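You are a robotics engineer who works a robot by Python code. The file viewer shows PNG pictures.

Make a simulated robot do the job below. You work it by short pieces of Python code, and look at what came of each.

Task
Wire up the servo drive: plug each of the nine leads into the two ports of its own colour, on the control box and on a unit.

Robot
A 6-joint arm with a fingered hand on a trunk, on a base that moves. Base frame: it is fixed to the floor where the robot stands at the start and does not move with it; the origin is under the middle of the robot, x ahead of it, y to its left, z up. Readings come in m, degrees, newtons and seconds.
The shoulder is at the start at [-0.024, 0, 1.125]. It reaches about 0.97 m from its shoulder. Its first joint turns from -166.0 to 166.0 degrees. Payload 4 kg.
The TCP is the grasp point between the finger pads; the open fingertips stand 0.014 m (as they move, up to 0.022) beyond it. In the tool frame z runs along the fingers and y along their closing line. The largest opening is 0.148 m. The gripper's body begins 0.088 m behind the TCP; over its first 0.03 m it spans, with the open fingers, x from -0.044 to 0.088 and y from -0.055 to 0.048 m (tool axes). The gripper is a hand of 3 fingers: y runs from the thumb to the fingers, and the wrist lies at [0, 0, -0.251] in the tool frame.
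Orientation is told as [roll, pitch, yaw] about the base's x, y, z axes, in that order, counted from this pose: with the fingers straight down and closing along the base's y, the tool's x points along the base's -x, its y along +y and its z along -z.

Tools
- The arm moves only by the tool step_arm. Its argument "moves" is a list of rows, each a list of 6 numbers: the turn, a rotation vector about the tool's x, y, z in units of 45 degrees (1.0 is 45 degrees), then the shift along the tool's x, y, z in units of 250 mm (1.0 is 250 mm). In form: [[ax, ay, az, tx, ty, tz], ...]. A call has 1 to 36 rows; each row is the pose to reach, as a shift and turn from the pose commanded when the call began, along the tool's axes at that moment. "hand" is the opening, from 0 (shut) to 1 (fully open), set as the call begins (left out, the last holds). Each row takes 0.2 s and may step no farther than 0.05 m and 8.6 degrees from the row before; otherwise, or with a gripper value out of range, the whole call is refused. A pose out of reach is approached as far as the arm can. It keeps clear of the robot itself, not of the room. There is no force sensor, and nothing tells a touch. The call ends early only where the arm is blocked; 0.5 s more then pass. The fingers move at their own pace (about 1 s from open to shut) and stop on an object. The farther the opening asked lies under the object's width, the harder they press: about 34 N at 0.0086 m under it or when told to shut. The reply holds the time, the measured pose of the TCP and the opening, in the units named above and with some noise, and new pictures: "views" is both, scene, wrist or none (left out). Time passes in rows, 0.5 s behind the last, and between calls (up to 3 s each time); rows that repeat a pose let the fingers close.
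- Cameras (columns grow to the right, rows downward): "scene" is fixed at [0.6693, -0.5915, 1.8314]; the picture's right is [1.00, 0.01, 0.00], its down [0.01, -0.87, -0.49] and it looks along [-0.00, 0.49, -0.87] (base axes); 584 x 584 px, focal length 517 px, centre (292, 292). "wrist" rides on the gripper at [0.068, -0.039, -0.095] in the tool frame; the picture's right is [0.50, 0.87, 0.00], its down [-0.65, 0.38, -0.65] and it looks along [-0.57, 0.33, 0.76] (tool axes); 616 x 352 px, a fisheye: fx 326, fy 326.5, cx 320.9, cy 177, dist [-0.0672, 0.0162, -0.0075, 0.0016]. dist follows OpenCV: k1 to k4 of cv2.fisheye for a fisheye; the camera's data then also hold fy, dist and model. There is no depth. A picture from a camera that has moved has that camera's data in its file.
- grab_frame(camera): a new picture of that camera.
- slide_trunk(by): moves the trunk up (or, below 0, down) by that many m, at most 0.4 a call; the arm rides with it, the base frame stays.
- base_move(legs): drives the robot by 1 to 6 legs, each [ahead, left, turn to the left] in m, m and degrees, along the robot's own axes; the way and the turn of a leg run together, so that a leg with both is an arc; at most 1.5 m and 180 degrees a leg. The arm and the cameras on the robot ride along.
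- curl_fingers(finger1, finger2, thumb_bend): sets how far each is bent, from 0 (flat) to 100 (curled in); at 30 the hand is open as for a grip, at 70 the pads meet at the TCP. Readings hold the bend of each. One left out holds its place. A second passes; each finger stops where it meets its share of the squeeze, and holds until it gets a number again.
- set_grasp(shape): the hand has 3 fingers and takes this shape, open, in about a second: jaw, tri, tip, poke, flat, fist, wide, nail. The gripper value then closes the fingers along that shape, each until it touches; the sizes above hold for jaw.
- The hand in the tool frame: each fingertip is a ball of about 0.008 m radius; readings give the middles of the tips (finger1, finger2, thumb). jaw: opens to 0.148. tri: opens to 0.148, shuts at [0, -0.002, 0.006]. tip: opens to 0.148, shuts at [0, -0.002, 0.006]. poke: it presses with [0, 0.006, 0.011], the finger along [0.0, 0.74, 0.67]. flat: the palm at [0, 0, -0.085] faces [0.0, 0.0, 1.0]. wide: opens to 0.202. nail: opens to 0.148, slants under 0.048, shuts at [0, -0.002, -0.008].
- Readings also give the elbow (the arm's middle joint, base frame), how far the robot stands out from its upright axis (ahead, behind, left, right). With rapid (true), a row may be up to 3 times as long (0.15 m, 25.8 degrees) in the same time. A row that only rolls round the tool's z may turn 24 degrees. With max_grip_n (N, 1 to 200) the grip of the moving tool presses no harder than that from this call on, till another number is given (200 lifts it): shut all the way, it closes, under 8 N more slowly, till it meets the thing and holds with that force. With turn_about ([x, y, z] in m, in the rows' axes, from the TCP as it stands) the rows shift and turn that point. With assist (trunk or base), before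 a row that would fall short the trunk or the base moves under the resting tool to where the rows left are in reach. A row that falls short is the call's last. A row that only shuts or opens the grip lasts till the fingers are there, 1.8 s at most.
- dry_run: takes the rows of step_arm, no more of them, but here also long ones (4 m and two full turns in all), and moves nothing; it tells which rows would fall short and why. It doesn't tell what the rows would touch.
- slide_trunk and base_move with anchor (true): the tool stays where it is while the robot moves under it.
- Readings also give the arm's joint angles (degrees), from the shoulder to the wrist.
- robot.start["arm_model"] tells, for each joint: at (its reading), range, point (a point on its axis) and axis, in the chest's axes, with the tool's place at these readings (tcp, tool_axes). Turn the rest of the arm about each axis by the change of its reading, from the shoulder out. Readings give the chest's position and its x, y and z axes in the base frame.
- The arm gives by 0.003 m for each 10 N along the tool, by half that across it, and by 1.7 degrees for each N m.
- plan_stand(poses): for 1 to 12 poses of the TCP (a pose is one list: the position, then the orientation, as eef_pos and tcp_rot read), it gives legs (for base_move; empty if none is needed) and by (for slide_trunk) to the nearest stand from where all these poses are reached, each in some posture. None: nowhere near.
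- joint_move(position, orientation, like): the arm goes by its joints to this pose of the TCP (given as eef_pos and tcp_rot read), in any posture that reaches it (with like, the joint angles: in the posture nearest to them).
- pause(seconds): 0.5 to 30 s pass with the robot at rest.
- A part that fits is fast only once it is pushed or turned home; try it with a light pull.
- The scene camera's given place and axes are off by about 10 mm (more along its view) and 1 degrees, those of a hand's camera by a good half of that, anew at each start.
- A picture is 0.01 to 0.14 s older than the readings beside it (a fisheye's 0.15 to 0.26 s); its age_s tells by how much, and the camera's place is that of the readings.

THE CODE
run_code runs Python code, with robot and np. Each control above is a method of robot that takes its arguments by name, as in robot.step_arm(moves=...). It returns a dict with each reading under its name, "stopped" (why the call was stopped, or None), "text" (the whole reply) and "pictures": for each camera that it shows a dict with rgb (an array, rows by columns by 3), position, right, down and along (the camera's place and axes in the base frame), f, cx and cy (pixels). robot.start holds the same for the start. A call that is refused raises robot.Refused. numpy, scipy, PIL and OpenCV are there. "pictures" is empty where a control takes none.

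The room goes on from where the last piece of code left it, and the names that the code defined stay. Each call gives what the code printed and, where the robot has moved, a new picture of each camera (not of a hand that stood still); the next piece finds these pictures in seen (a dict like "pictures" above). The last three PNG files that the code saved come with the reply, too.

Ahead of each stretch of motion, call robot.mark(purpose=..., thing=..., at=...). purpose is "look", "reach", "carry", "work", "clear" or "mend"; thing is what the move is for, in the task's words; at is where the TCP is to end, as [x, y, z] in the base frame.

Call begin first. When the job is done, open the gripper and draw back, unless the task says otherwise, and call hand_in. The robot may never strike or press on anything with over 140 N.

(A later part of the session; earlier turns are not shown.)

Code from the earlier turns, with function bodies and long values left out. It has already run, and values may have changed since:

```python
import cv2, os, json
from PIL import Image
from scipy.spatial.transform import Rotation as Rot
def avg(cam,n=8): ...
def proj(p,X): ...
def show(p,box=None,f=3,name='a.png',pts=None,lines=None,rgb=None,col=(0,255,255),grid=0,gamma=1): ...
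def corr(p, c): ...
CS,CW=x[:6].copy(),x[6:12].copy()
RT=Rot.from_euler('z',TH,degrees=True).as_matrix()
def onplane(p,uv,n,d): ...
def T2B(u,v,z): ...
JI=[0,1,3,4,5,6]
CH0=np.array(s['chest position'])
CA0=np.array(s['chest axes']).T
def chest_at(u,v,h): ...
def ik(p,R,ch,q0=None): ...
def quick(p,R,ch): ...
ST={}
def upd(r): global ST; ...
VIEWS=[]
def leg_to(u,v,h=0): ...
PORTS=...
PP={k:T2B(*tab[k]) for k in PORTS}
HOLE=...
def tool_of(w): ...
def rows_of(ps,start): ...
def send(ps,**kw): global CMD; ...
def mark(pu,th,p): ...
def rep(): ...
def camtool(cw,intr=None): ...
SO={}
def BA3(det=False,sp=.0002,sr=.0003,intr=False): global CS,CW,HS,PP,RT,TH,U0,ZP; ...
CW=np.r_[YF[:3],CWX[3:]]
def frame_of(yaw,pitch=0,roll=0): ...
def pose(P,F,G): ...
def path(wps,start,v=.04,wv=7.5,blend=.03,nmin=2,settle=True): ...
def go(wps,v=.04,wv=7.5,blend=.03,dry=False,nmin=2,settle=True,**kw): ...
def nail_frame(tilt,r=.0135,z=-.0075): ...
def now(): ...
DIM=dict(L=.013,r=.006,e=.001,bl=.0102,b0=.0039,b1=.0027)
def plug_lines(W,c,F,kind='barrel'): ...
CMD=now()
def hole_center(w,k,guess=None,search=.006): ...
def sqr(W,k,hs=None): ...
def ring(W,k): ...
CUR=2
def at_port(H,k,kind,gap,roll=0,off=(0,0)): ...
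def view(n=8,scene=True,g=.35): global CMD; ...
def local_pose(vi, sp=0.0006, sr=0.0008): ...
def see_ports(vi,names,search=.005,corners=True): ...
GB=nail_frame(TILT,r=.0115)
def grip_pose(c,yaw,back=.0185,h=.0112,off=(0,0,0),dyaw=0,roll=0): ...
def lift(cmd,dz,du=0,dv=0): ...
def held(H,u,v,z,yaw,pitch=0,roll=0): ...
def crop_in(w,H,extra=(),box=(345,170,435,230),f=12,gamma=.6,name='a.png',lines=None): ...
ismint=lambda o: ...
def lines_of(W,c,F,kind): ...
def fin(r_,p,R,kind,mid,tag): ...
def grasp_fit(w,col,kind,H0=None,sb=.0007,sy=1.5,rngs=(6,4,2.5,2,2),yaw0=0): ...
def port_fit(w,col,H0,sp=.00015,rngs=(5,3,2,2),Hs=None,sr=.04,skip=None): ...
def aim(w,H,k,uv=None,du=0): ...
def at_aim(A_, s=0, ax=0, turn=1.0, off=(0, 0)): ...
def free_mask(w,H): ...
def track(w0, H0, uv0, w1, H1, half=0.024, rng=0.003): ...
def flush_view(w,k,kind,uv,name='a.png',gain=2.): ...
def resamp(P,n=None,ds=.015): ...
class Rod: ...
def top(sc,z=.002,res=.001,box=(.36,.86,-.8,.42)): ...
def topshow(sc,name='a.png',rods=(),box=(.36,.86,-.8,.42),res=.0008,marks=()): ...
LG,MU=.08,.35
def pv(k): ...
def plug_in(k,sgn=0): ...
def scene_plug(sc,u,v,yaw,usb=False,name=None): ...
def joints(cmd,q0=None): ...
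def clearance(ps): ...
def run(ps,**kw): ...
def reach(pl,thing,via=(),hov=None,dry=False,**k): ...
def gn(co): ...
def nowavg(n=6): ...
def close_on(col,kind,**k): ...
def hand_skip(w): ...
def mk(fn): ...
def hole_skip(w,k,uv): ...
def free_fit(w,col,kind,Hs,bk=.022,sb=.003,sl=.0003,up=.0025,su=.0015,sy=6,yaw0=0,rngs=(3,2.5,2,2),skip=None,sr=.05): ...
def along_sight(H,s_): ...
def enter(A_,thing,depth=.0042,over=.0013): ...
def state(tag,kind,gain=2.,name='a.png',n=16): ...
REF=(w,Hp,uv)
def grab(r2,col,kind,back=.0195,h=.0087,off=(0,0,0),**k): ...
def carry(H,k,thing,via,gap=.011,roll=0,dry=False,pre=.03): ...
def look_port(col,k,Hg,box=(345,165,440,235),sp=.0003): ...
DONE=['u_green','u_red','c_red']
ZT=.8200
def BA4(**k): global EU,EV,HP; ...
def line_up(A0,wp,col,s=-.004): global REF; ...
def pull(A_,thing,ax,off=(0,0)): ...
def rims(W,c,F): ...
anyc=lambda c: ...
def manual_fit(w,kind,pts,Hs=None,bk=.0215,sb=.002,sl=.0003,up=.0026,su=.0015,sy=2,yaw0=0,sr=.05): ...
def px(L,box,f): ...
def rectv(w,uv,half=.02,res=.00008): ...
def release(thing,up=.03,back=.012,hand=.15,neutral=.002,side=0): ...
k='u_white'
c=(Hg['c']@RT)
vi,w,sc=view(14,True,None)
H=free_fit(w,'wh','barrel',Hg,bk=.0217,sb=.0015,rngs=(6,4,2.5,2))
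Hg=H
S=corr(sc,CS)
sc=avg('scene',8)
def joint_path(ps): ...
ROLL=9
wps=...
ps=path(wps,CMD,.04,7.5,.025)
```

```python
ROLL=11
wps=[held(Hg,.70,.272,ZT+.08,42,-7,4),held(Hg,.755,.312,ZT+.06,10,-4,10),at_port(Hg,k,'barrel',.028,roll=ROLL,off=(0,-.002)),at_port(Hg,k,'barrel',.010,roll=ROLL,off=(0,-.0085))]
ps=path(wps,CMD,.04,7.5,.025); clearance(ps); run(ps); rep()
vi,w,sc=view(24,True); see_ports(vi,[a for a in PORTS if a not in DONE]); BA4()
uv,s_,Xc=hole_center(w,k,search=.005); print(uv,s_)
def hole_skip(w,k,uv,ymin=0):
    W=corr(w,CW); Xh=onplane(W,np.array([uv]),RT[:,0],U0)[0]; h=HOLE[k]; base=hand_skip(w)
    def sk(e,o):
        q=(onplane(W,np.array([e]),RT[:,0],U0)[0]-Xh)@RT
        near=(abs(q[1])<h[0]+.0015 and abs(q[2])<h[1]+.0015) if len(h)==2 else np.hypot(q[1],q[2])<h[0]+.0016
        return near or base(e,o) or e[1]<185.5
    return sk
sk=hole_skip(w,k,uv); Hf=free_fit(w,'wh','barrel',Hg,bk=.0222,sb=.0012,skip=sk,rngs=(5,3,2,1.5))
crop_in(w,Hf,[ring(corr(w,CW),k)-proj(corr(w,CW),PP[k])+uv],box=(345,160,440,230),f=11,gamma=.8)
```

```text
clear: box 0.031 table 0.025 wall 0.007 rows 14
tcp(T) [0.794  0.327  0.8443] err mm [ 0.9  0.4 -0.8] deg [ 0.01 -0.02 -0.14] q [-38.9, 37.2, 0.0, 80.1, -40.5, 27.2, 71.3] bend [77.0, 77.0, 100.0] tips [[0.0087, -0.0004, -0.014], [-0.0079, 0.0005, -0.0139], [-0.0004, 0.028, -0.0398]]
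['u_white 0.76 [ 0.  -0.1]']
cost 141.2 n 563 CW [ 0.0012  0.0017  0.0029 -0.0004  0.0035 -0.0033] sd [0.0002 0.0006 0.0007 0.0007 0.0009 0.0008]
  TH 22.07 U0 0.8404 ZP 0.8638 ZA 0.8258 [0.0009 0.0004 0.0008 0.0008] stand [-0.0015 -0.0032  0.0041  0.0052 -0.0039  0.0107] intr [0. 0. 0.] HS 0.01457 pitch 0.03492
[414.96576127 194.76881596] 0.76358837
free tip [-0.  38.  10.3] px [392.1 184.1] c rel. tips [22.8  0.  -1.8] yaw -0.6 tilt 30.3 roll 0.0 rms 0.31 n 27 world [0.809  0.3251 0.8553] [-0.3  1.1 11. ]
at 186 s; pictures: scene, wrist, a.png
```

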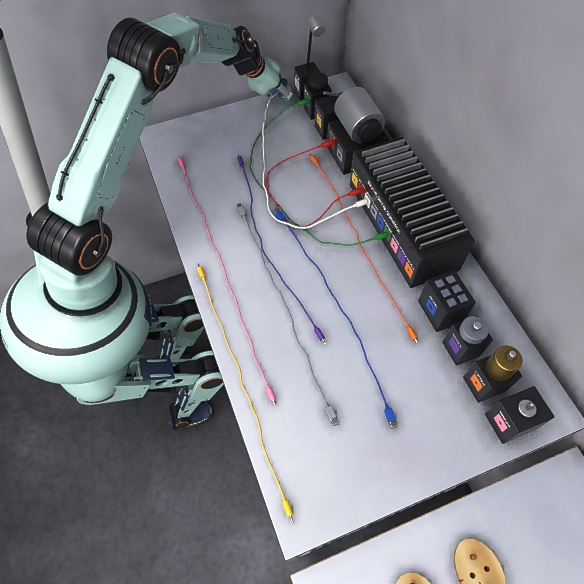

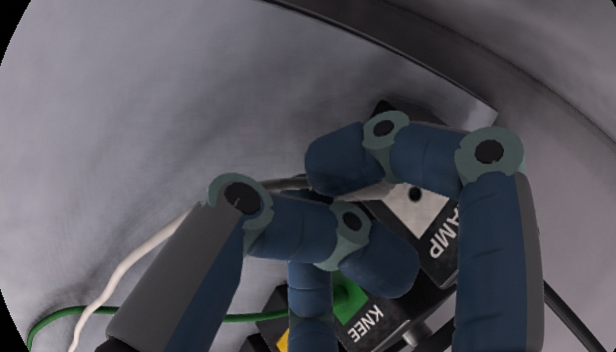

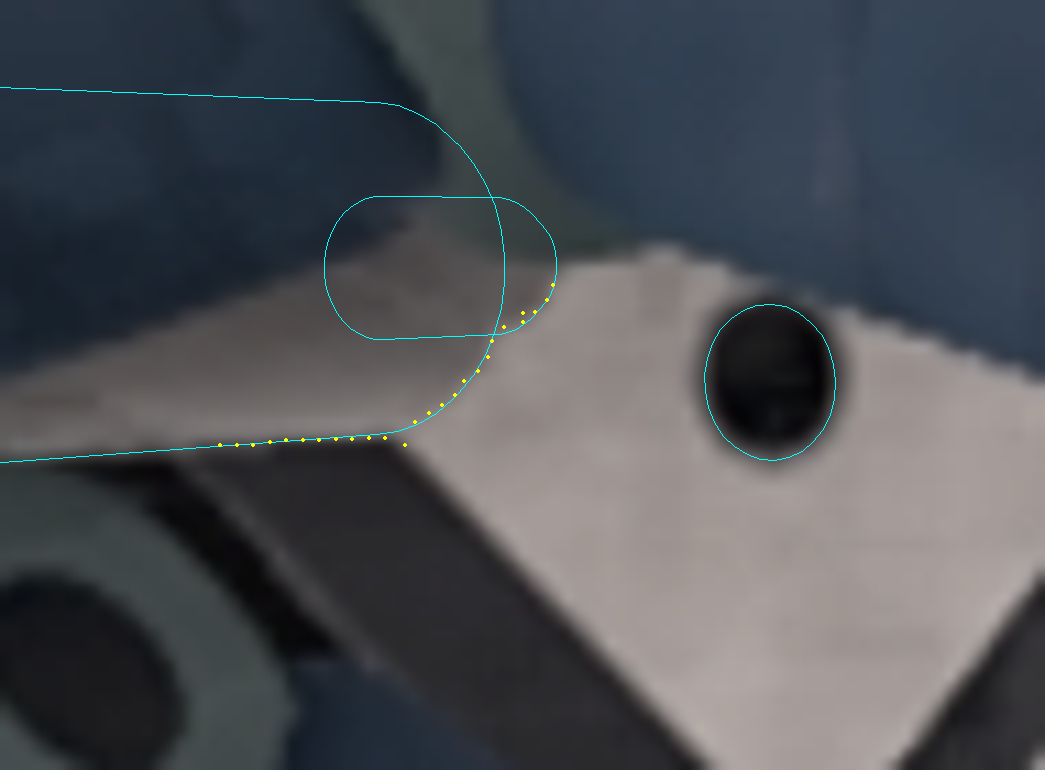

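```python
H=along_sight(Hf,-.0008); A0=aim(w,H,k,np.array([414.95,194.45])); A1,H2=line_up(A0,w,'wh')
crop_in(VIEWS[-1][0],H2,[ring(corr(REF[0],CW),k)-proj(corr(REF[0],CW),PP[k])+A1['uv']],box=(345,160,440,230),f=11,gamma=.7)
```

```text
hole px [415.  194.4] score 1.00 map off [ 0.   0.1 -0.1] tip-hole [-9.89  0.13 -7.66] ray [ 0.86 -0.36 -0.36]
tcp(T) [0.7997 0.328  0.8544] err mm [ 0.1 -0.1 -0.5] deg [ 0.23 -0.36  0.03] q [-38.5, 37.3, 0.0, 77.5, -34.9, 29.3, 65.6] bend [77.0, 77.0, 100.0] tips [[0.0087, -0.0004, -0.014], [-0.0079, 0.0005, -0.0139], [-0.0004, 0.028, -0.0398]]
track 0.97 [ 0.28 -0.28] [393.36 183.77]
port tip [ 1.9 37.7  9.4] px [394.7 182.4] c rel. tips [22.1 -0.  -1.7] yaw 2.0 tilt 29.5 roll -0.0 rms 0.53 n 20 world [0.8148 0.3271 0.865 ] [ 2.   1.2 11.2]
hole px [393.4 183.8] score 1.00 map off [-0.   0.4 -0.4] tip-hole [-3.42  1.    1.43] ray [ 0.82 -0.37 -0.44]
tip px before [[392.1 184.1]]
at 187 s; pictures: scene, wrist, a.png
```

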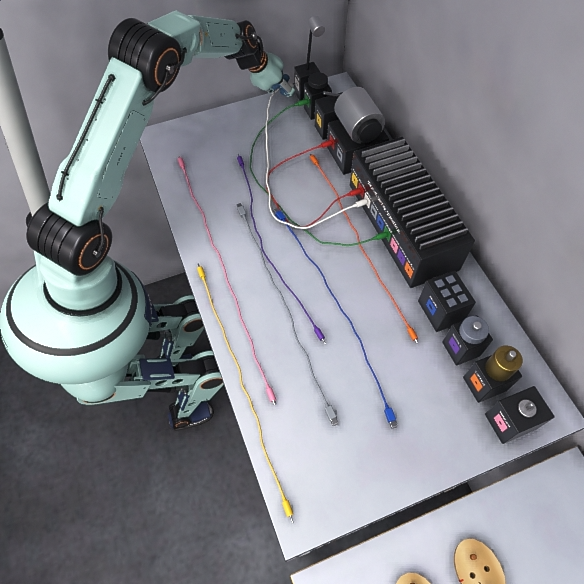

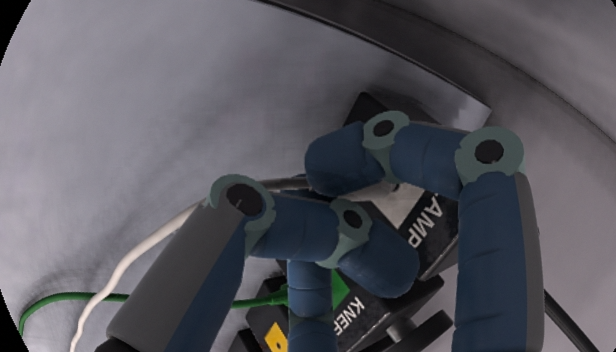

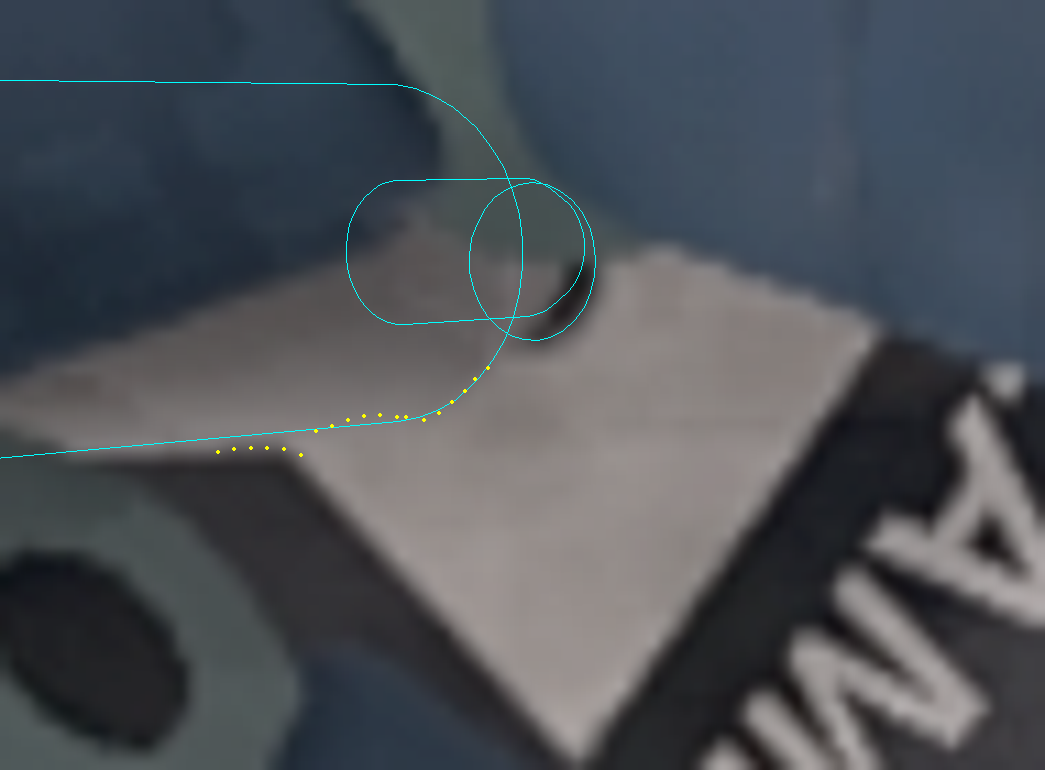

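```python
def state(tag,kind,gain=2.,name='a.png',n=16):
    vi,w,sc=view(n,True,None); rep(); uv=track(REF[0],REF[1],REF[2],w,REF[1]); W=corr(w,CW); Xh=onplane(W,np.array([uv]),RT[:,0],U0)[0]; L=USB['L'] if kind=='usb' else DIM['L']
    p,R=tool_of(w); print(tag,'flush centre rel. tips',(((Xh-RT[:,0]*L)-(p+R@np.array(w['st']['fingertips'][:2]).mean(0)))@RT*1000).round(1))
    b=(350,160,430,230); a=np.array(show(w,b,8,None,rgb=np.clip(w['f32']*gain,0,255).astype(np.uint8),gamma=.8,lines=lines_of(W,Xh-RT[:,0]*L,frame_of(0),kind)[:1]))
    r_=cv2.resize(rectv(w,uv),(560,560)); Image.fromarray(np.hstack([a,r_])).save(name); return w,sc,uv
enter(A1,'white lead, press the plug into the lamp port',depth=.0058)
w,sc,uv=state('entered','barrel',gain=1.6)
```

```text
tcp(T) [0.8076 0.3262 0.8529] err mm [-1.4 -0.8 -0.7] deg [-0.28  0.01  0.09] q [-37.8, 38.5, 0.0, 75.0, -32.1, 30.7, 62.2] bend [77.0, 77.0, 100.0] tips [[0.0091, -0.0001, -0.0153], [-0.008, 0.0003, -0.0142], [-0.0004, 0.028, -0.0398]]
track 0.97 [0.3  0.69] [388.62 184.31]
entered flush centre rel. tips [27.1  1.3 -1.5]
at 189 s; pictures: scene, wrist, a.png
```

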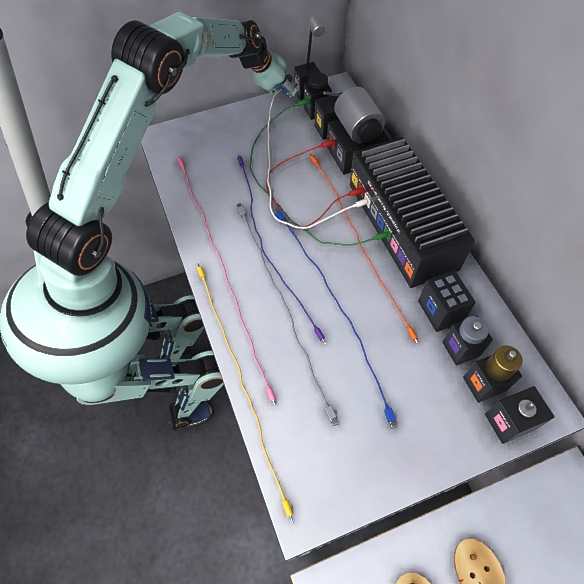

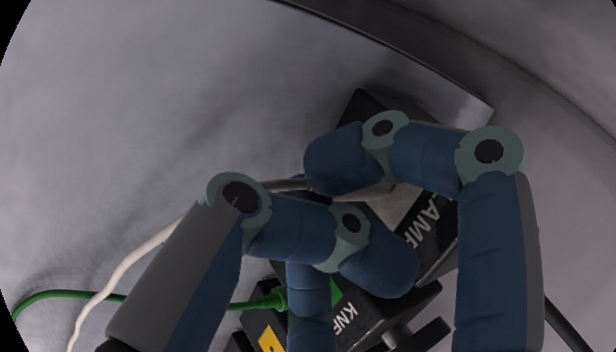

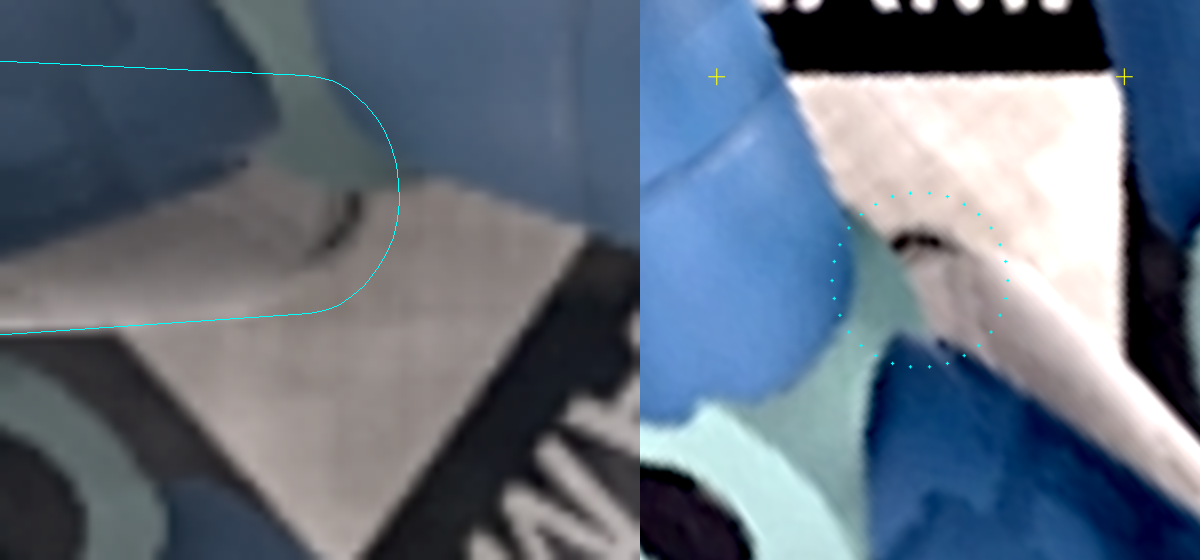

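```python
go([at_aim(A1,0,.0092+.0108,off=(.0009,.0003))],v=.003,nmin=5)
w,sc,uv=state('pressed','barrel',gain=1.8)
```

```text
tcp(T) [0.818  0.3271 0.8539] err mm [-4.9 -1.  -0. ] deg [-0.27 -0.15  0.01] q [-37.3, 39.9, 0.0, 72.0, -30.4, 31.8, 60.0] bend [78.0, 78.0, 100.0] tips [[0.0077, -0.0037, -0.0166], [-0.0088, -0.0034, -0.0157], [-0.0004, 0.028, -0.0398]]
track 0.92 [-0.01  0.27] [369.5  184.22]
pressed flush centre rel. tips [20.5  1.1 -2.2]
at 191 s; pictures: scene, wrist, a.png
```

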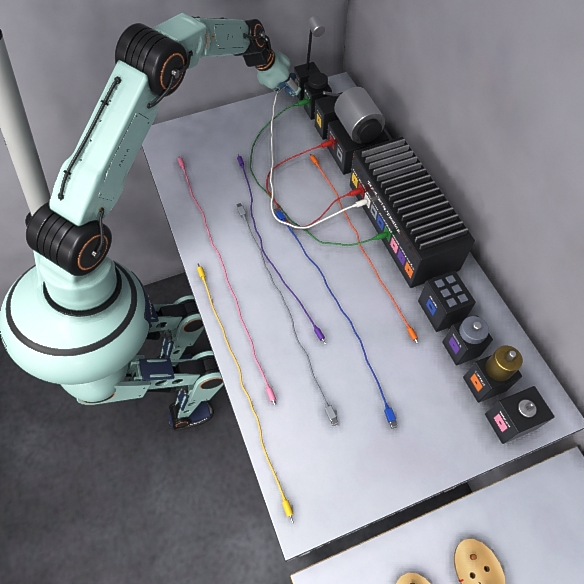

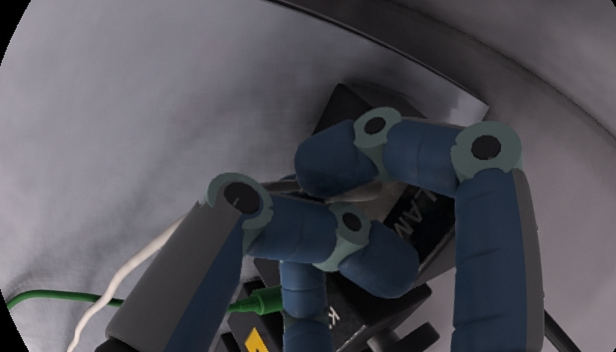

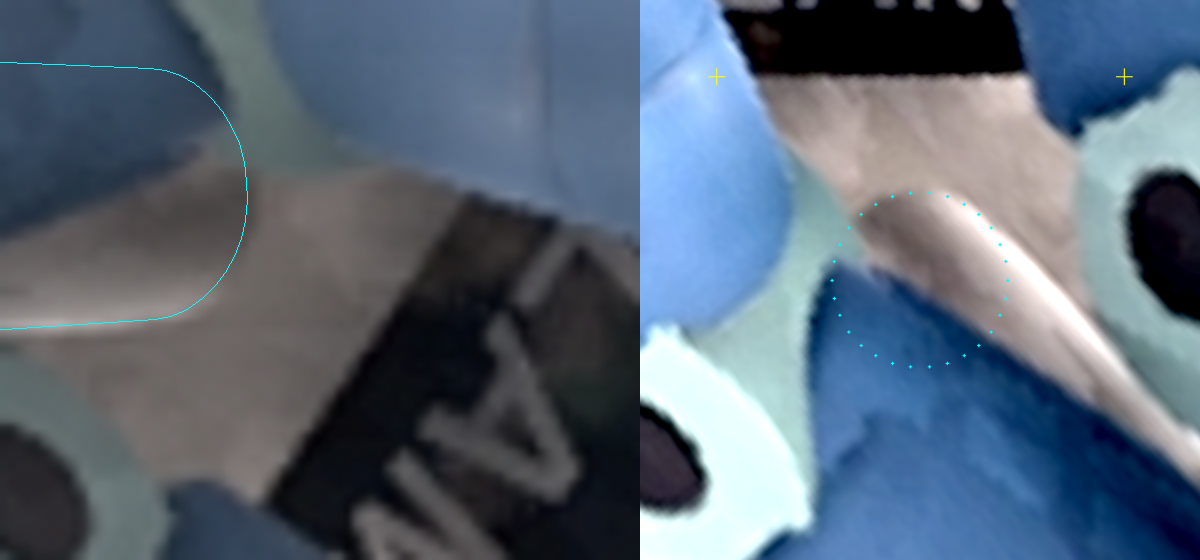

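```python
pull(A1,'white lead, light pull on the lamp plug',.0092-.0006,(.0007,.0002))
w,sc,uv=state('pulled','barrel',gain=1.8); DONE.append(k)
sc=avg('scene',14); topshow(sc,'b.png')
```

```text
tcp(T) [0.8133 0.3267 0.8544] err mm [ 1.8 -1.1  0.6] deg [-0.13 -0.02 -0.02] q [-37.6, 39.0, 0.0, 73.7, -31.2, 31.2, 61.2] bend [76.0, 77.0, 100.0] tips [[0.0081, 0.0014, -0.0136], [-0.0074, 0.0004, -0.0135], [-0.0004, 0.028, -0.0398]]
track 0.96 [-0.16  1.07] [377.57 184.18]
pulled flush centre rel. tips [20.   0.5 -2. ]
at 192 s; pictures: scene, wrist, a.png, b.png
```

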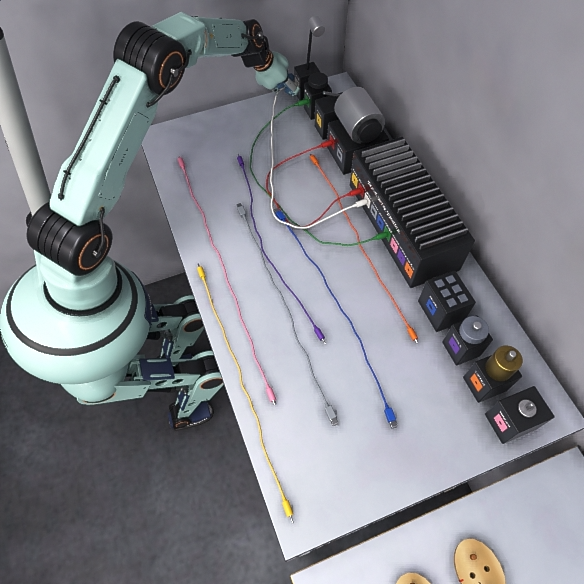

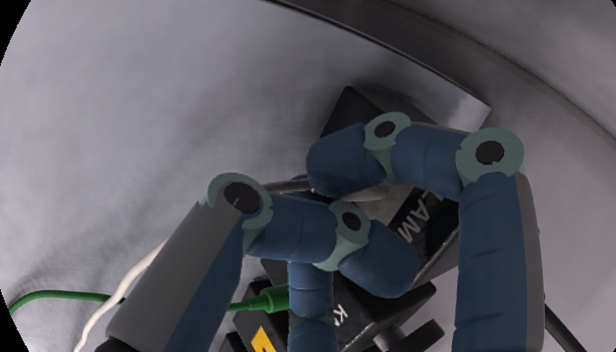

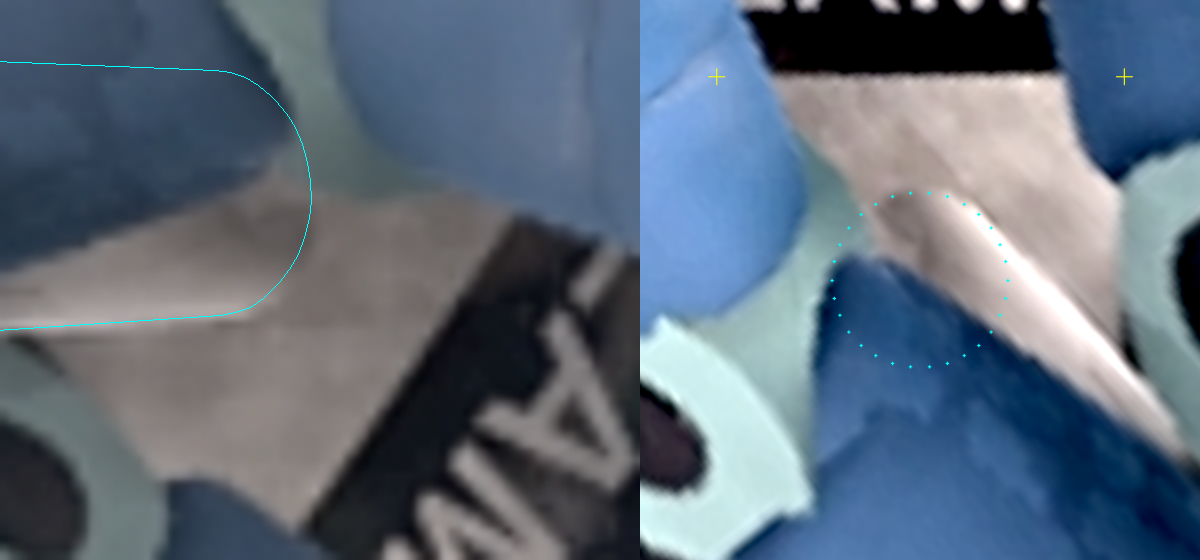

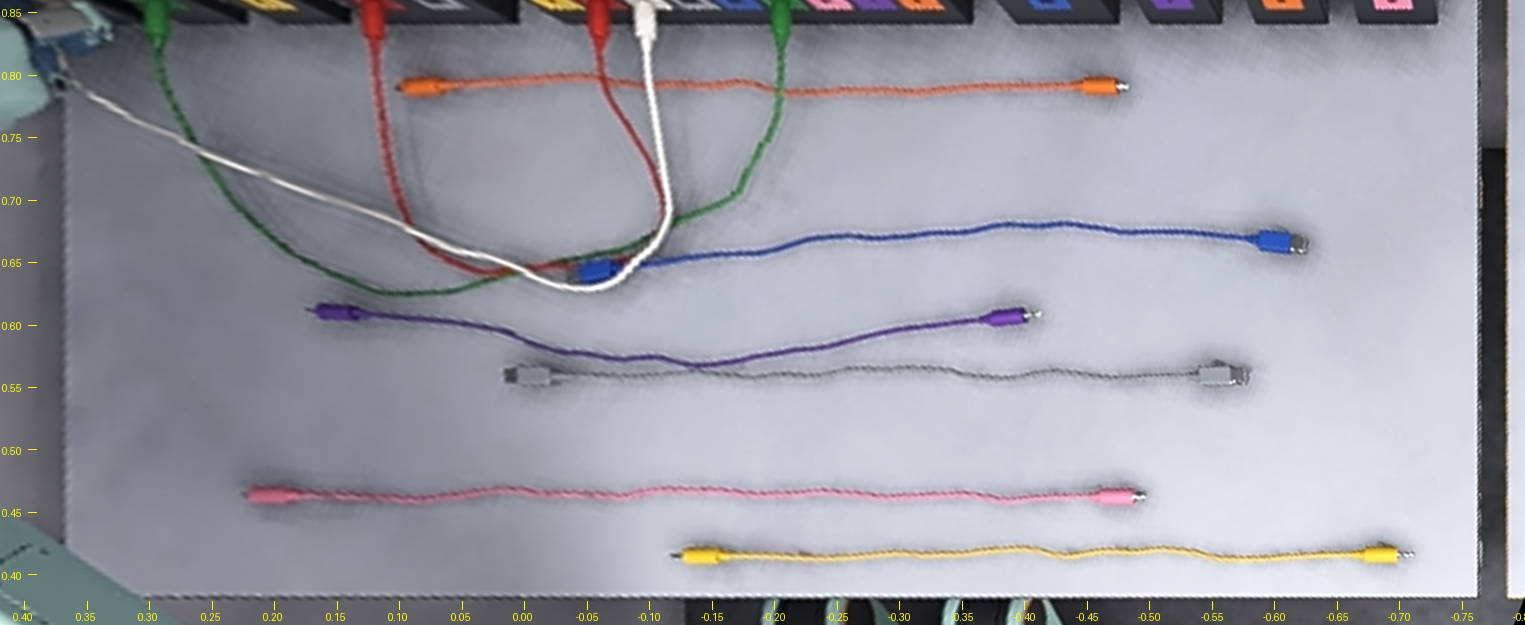

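```python
print(CH0,CA0,np.array(ST['chest position'])@RT,ST['robot x, y, heading'])
x,y,hd=ST['robot x, y, heading']; Rz=Rot.from_euler('z',hd,degrees=True).as_matrix(); CH0=Rz.T@(np.array(ST['chest position'])-[x,y,0]); CA0=Rz.T@np.array(ST['chest axes']).T; print(CH0,np.array([x,y,0])@RT)
Hn=dict(ct=np.array([0,0,-.0148])+nail_frame(22)[1]@[.0215,0,-.0025],Ft=nail_frame(22)[1],kind='barrel')
T_={k_:at_port(Hn,k_,'barrel',-.02) for k_ in PORTS if k_ not in DONE}
for n_,(u,v,yw) in dict(orR=(.74,-.46,-75),sweep=(.826,-.435,5),orfar=(.74,-.86,-70),orL=(.77,-.3,90),blR=(.667,-.6,-92),blfar=(.68,-.84,-80),blL=(.68,-.28,90),purL=(.611,.15,85),purR=(.607,-.42,-80),greyL=(.56,0,90),greyR=(.56,-.55,-90),pinkL=(.465,.2,90),pinkR=(.463,-.475,-90),yelR=(.416,-.685,-90),yelL=(.416,-.143,90),yelL2=(.43,-.05,90)).items(): T_[n_]=grip_pose(T2B(u,v,0),yw)
for u0,v0 in[(.229,-.22),(.229,-.27),(.229,-.32)]:
    ch=chest_at(u0,v0,0); o=[]
    for n_,a in T_.items():
        el,j5,D=quick(a[0],a[1],ch); o.append('%s %d/%d'%(n_,el,j5))
    print(v0,o)
out=[]
for wp,c in[([(.745,-.50,.02,-85),(.74,-.86,.03,-88),(.775,-.85,.07,-40),(.785,-.70,.075,-5)],(255,255,0)),([(.745,-.50,.02,-85),(.74,-.86,.03,-88),(.765,-.83,.11,-30),(.785,-.66,.10,5)],(0,255,255)),([(.745,-.50,.02,-85),(.72,-.86,.03,-92),(.76,-.80,.13,-60),(.78,-.64,.12,-35)],(255,0,255))]:
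    r=Rod([(.79,.095,.006),(.795,-.05,.002),(.788,-.22,.002),(.765,-.33,.002),(.735,-.42,.003),(.742,-.465,.006)],LG,MU)
    for q in wp: r.carry(1,[q]); print(r.x[0].round(3),end=' ')
    r.carry(1,plug_in('u_or')); out.append((r.x.copy(),c)); print(r.x[0].round(3))
topshow(sc,'b.png',rods=out,box=(.5,.86,-.85,.15),res=.0007)
```

```text
[-0.0551  0.      1.13  ] [[ 0.9912  0.      0.1322]
 [ 0.      1.      0.    ]
 [-0.1322  0.      0.9912]] [ 0.16258257 -0.08178606  1.0013    ] [0.2446, 0.0096, 22.1]
[-0.06769886  0.00126273  1.0013    ] [ 0.23028205 -0.08301506  0.        ]
-0.22 ['u_pink 0/0', 'u_or 43/58', 'u_pur 60/49', 'u_bl 72/41', 'c_or 79/36', 'c_pur 80/35', 'c_pink 81/34', 'c_bl 82/34', 'c_grey 81/34', 'c_yel 76/38', 'u_grey 67/44', 'u_yel 44/58', 'orR 84/43', 'sweep 77/36', 'orfar 0/0', 'orL 63/73', 'blR 81/44', 'blfar 36/55', 'blL 86/63', 'purL 96/33', 'purR 111/34', 'greyL 115/35', 'greyR 107/31', 'pinkL 111/22', 'pinkR 129/25', 'yelR 110/19', 'yelL 142/40', 'yelL2 139/30']
-0.27 ['u_pink 33/64', 'u_or 54/52', 'u_pur 67/45', 'u_bl 76/38', 'c_or 81/35', 'c_pur 82/34', 'c_pink 82/34', 'c_bl 81/35', 'c_grey 79/36', 'c_yel 72/41', 'u_grey 60/49', 'u_yel 29/65', 'orR 86/44', 'sweep 82/32', 'orfar 30/57', 'orL 67/69', 'blR 86/44', 'blfar 51/48', 'blL 90/59', 'purL 90/34', 'purR 113/38', 'greyL 112/33', 'greyR 111/33', 'pinkL 104/23', 'pinkR 132/28', 'yelR 117/17', 'yelL 142/34', 'yelL2 137/25']
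-0.32 ['u_pink 46/56', 'u_or 62/48', 'u_pur 72/41', 'u_bl 79/36', 'c_or 82/34', 'c_pur 82/34', 'c_pink 81/34', 'c_bl 78/37', 'c_grey 76/38', 'c_yel 66/45', 'u_grey 52/54', 'u_yel 0/0', 'orR 88/46', 'sweep 85/29', 'orfar 46/49', 'orL 70/66', 'blR 90/45', 'blfar 62/44', 'blL 92/56', 'purL 83/35', 'purR 113/41', 'greyL 108/32', 'greyR 115/35', 'pinkL 96/26', 'pinkR 134/33', 'yelR 124/16', 'yelL 141/28', 'yelL2 133/21']
[0.792 0.051 0.006] [ 0.762 -0.308  0.006] [ 0.761 -0.323  0.006] [ 0.759 -0.314  0.006] [ 0.783 -0.305  0.006]
[0.792 0.051 0.006] [ 0.762 -0.308  0.006] [ 0.762 -0.326  0.006] [ 0.762 -0.324  0.006] [ 0.769 -0.324  0.006]
[0.792 0.051 0.006] [ 0.759 -0.309  0.006] [ 0.76  -0.301  0.006] [ 0.759 -0.297  0.006] [ 0.768 -0.292  0.006]
at 192 s; pictures: b.png
```

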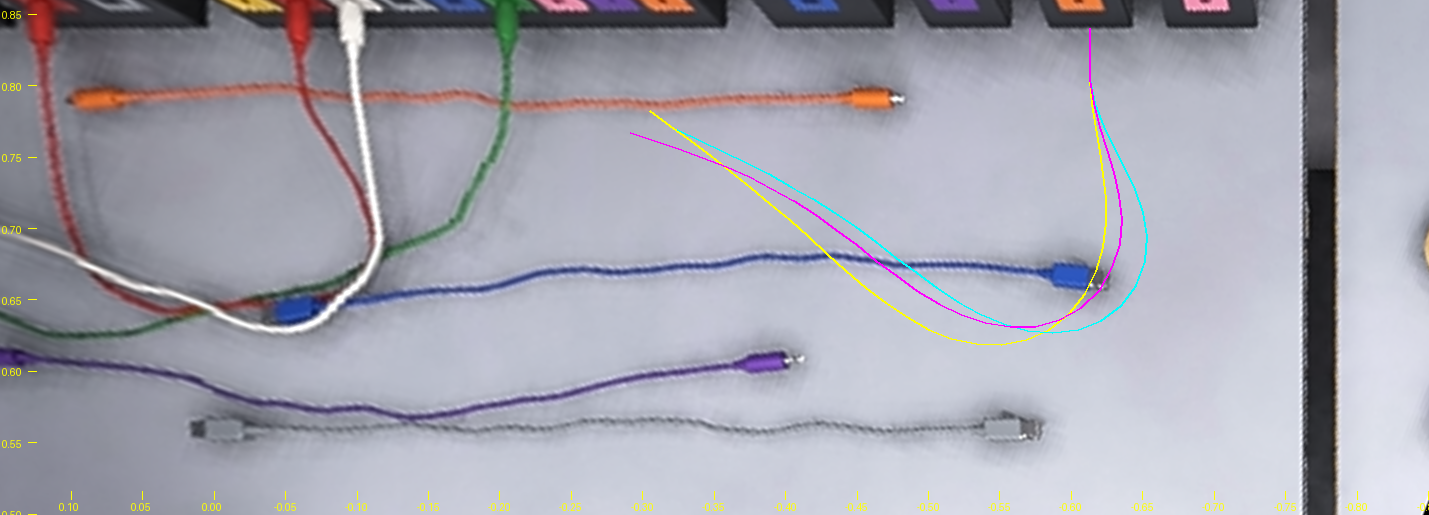

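```python
n0=lift(CMD,0,.002); w1=lift(n0,.03,-.014); w2=pose(T2B(.765,.305,ZT+.095),frame_of(0),GB)
mark('clear','white lead, lamp plug',w2[0]); ps=[n0,n0]+path([w1,w2],n0,.025,6,.015,settle=False); clearance(ps); send(ps,hand=.15,max_grip_n=28)
vi,w,sc=view(10,False); W=corr(w,CW); see_ports(vi,['u_yel','u_grey']); Wr=corr(w,CW+local_pose(vi))
L_=sum([plug_lines(Wr,PP[a]-RT[:,0]*.013,frame_of(0),None) for a in('u_white','u_green','u_red')],[])
show(w,None,2,'a.png',gamma=.7,lines=L_)
print(leg_to(.229,-.27))
mark('reach','orange lead, right plug',T2B(.80,-.435,ZT+.01))
r=upd(robot.base_move(legs=[leg_to(.229,-.27)])); print(r['text'][:200]); print(ST['robot x, y, heading'])
SO[CUR]=np.zeros(3); CUR+=1; CMD=now()
vi,w,sc=view(12); W=corr(w,CW); show(w,None,2,'b.png',gamma=.7,lines=[sqr(W,a) for a in PORTS if np.linalg.norm(PP[a]-CMD[0])<.5])
```

```text
clear: box 0.010 table 0.033 wall 0.005 rows 8
['u_yel 0.87 [-2.4 -0.9]', 'u_grey 0.76 [-1.9  0.2]']
[-0.001235963587339925, -0.1870222191563622, -0.028546438575940414]
clock: 196.6
eef_pos: [0.6641, 0.3937, 0.9048]
tcp_rot: [24.0, 0.0, -67.9]
finger_gap: 0.0227
shape: nail
bend: [69.0, 69.0, 58.0]
fingertips: [[0.0168, 0.0096, -0.0076], [-0.017, 0.0103, -0.0085], [0
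[0.3143, -0.1645, 22.2]
at 197 s; pictures: scene, wrist, a.png, b.png
```

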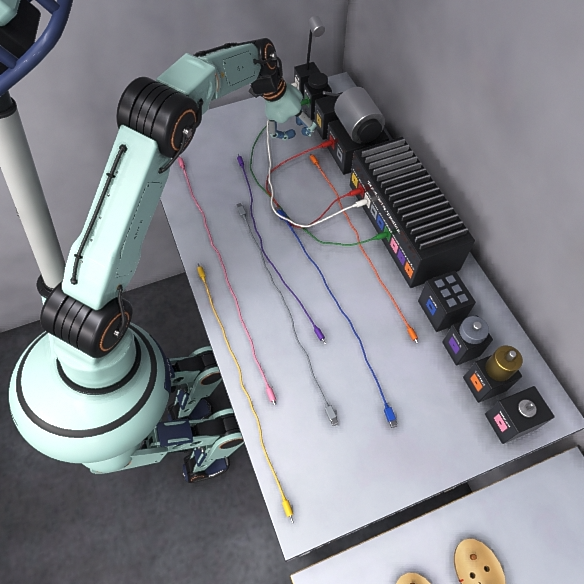

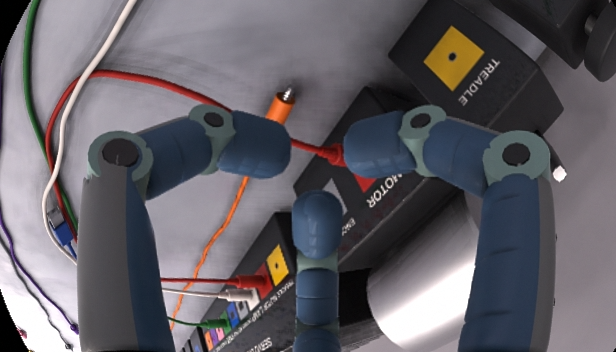

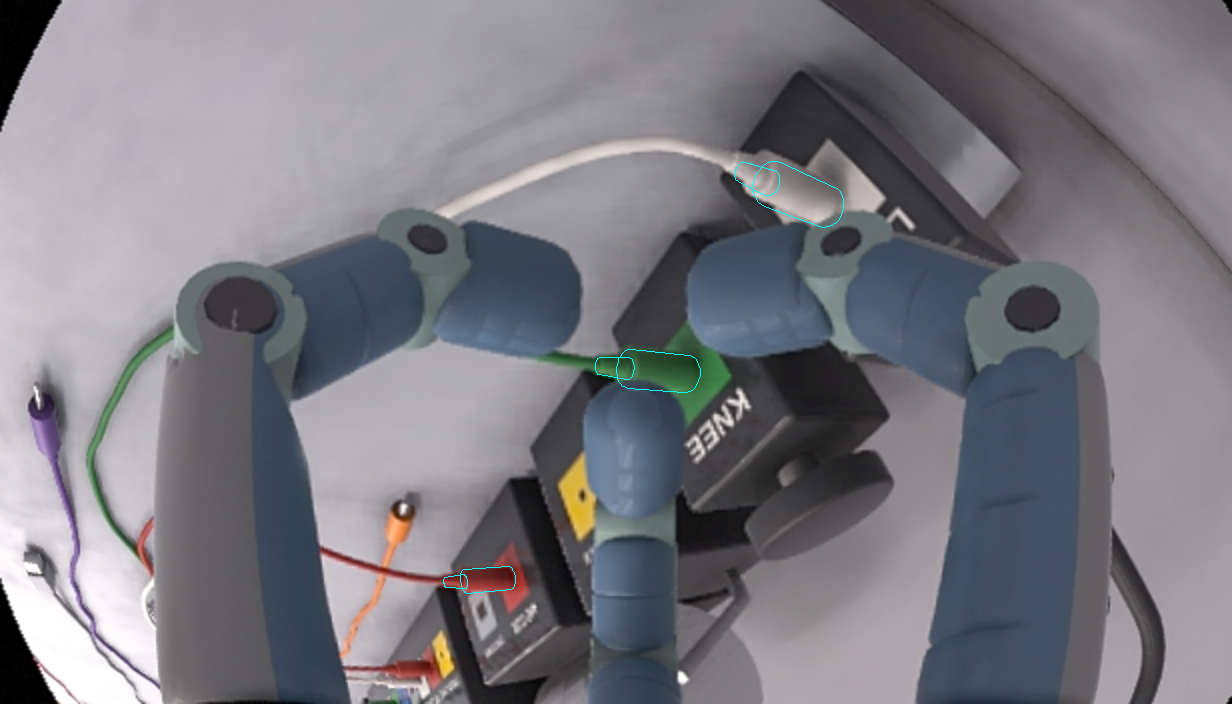

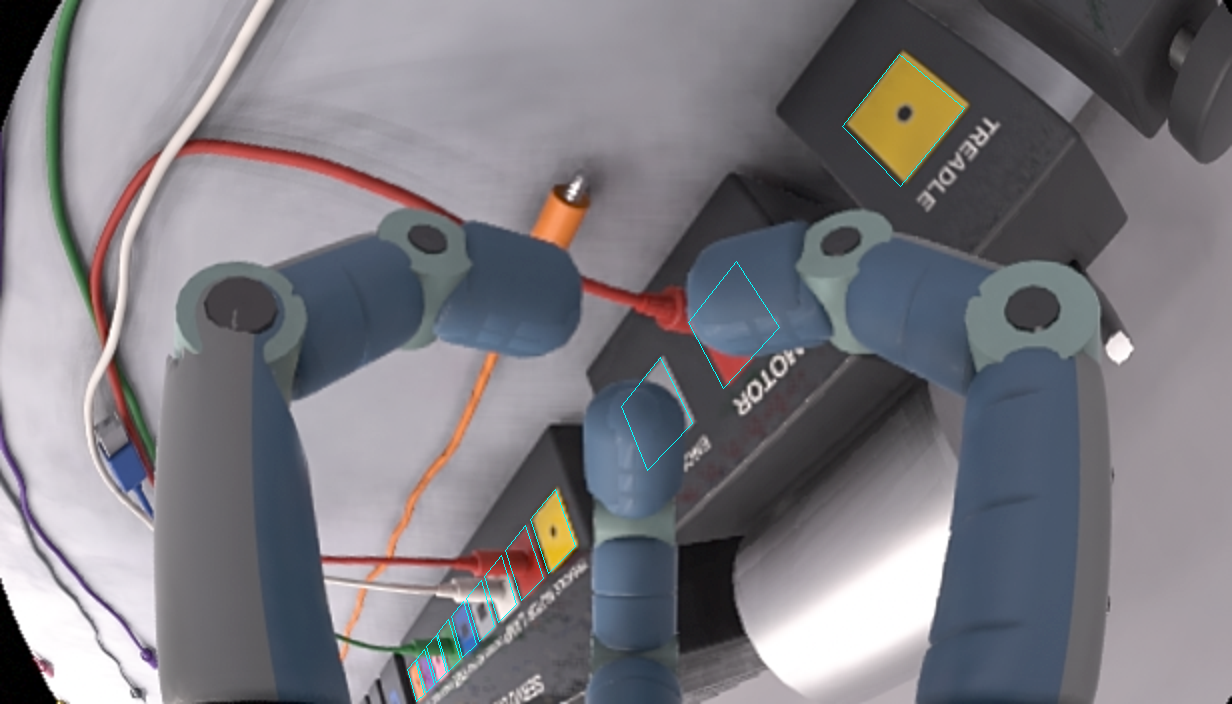

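```python
see_ports(vi,['u_yel','c_yel']); BA4()
GO=(np.array([0,.0097,-.0078]),GB[1])
def tips_at(u,v,h,yaw,roll=0): return pose(T2B(u,v,ZT+h),frame_of(yaw,0,roll),GO)
sc=avg('scene',10); pr=scene_plug(sc,.791,-.459,-90)
hv=tips_at(.808,-.437,.032,4)
ps=path([tips_at(.765,-.05,.095,0),tips_at(.775,-.36,.09,2),tips_at(.80,-.432,.06,4),hv],CMD,.045,8,.03); clearance(ps); joint_path(ps)
run(ps); upd(robot.curl_fingers(thumb_bend=100)); rep()
vi,w,sc=view(12); see_ports(vi,['u_bl','u_pur','u_or','u_pink','c_or','c_pur','c_pink']); BA4(); W=corr(w,CW)
show(w,None,2,'a.png',gamma=.8,lines=plug_lines(W,pr['c'],frame_of(pr['yaw']),'barrel')+[sqr(W,a) for a in('u_bl','u_pur','u_or','c_or')])
```

```text
['u_yel+ 0.90 [1.6 0.1]', 'c_yel+ 0.87 [1.6 0.6]']
cost 150.5 n 602 CW [ 0.0012  0.0016  0.0029 -0.0001  0.0037 -0.0033] sd [0.0002 0.0007 0.0006 0.0006 0.0009 0.0007]
  TH 22.26 U0 0.8406 ZP 0.8637 ZA 0.8257 [0.0017 0.0007 0.0008 0.0008] stand [-0.0028 -0.0037  0.0008  0.0042 -0.0045  0.0075 -0.001  -0.0003 -0.0032] intr [0. 0. 0.] HS 0.01456 pitch 0.03491
scene plug [ 0.7903 -0.4625] yaw -91.5 ncc 0.80
clear: box 0.017 table 0.023 wall 0.222 rows 17
min |j5| 26 max step [ 6.  4.  7.  8.  4. 12.] range [-41.  12.  76. -31.  26. -45.] [ 20.  32. 107.  28.  48.  57.] err 0.0
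tcp(T) [ 0.8019 -0.4381  0.8416] err mm [-0.4 -0.7  0.6] deg [ 0.02 -0.1  -0.08] q [19.6, 26.2, 0.0, 94.9, 27.8, 28.4, -44.8] bend [69.0, 69.0, 100.0] tips [[0.0168, 0.0096, -0.0076], [-0.017, 0.0103, -0.0085], [0.0007, 0.0273, -0.0369]]
['u_bl 0.67 [-1.9  0.5]', 'u_pur 0.97 [-4.9 -0.3]', 'c_or+ 0.87 [-2.4 -0.3]']
cost 176.7 n 622 CW [ 0.0012  0.0016  0.003   0.      0.0037 -0.003 ] sd [0.0002 0.0007 0.0006 0.0006 0.0008 0.0007]
  TH 22.14 U0 0.8407 ZP 0.8635 ZA 0.8256 [0.0012 0.0006 0.0008 0.0008] stand [-0.0021 -0.0029  0.0024  0.0047 -0.0041  0.0095 -0.0006 -0.0002 -0.0014] intr [0. 0. 0.] HS 0.01459 pitch 0.03498
at 201 s; pictures: scene, wrist, a.png
```

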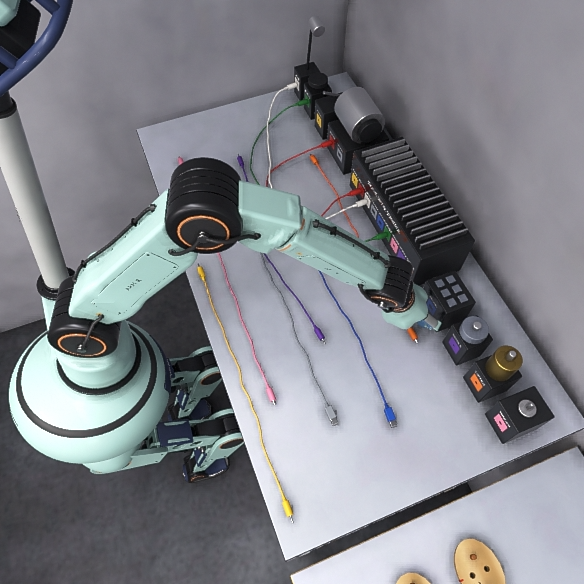

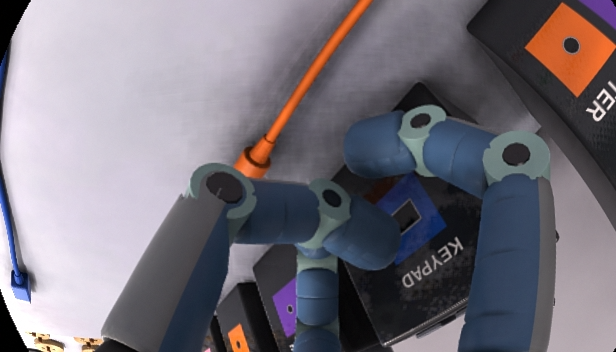

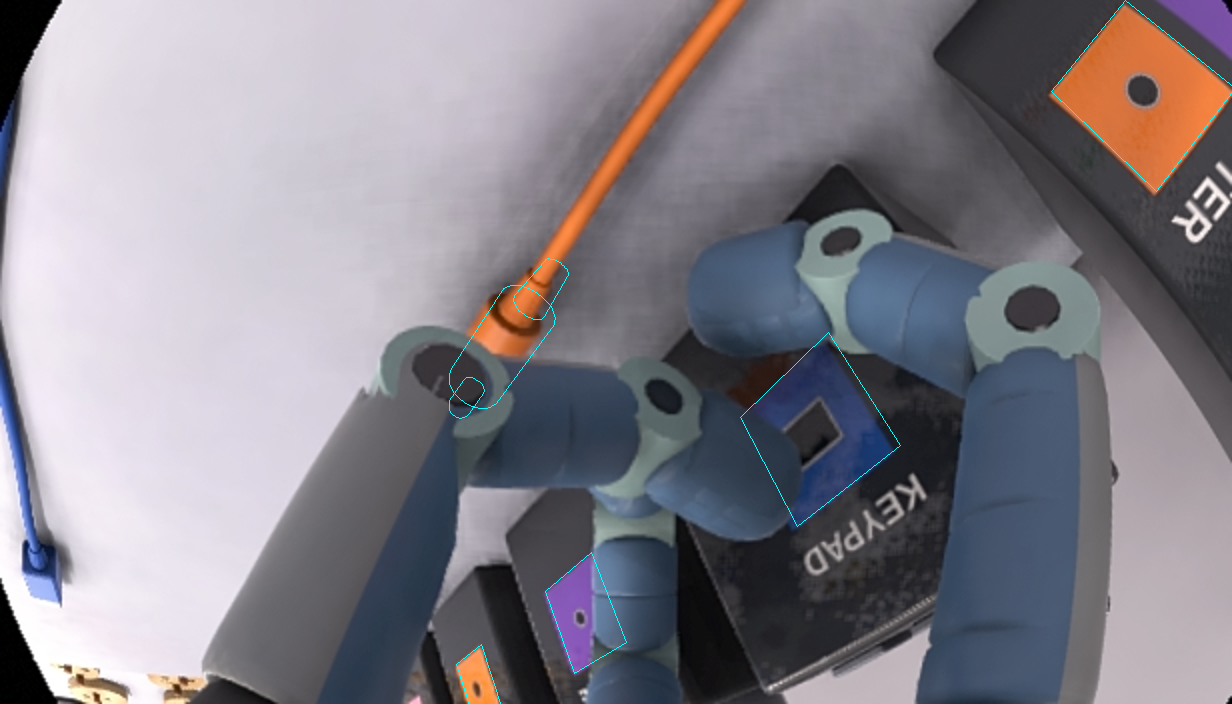

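```python
mark('work','orange lead, sweep its right plug away from the keypad unit',tips_at(.752,-.44,.0105,18)[0])
ps=path([tips_at(.806,-.44,.0108,4),tips_at(.795,-.44,.0103,6),tips_at(.752,-.44,.0103,18)],CMD,.014,5,.006); clearance(ps); run(ps); rep()
vi,w,sc=view(8,True,None); sc=avg('scene',6); show(w,None,2,'a.png',gamma=.8); topshow(sc,'b.png',box=(.6,.86,-.7,.15),res=.0006)
```

```text
clear: box 0.017 table 0.002 wall 0.765 rows 10
tcp(T) [ 0.7456 -0.4419  0.8189] err mm [-1.  -0.2 -0.3] deg [ 0.11 -0.   -0.16] q [24.9, 24.3, 0.0, 104.1, 44.2, 30.1, -78.1] bend [69.0, 69.0, 100.0] tips [[0.0168, 0.0096, -0.0076], [-0.017, 0.0103, -0.0085], [0.0001, 0.0294, -0.0378]]
at 204 s; pictures: scene, wrist, a.png, b.png
```

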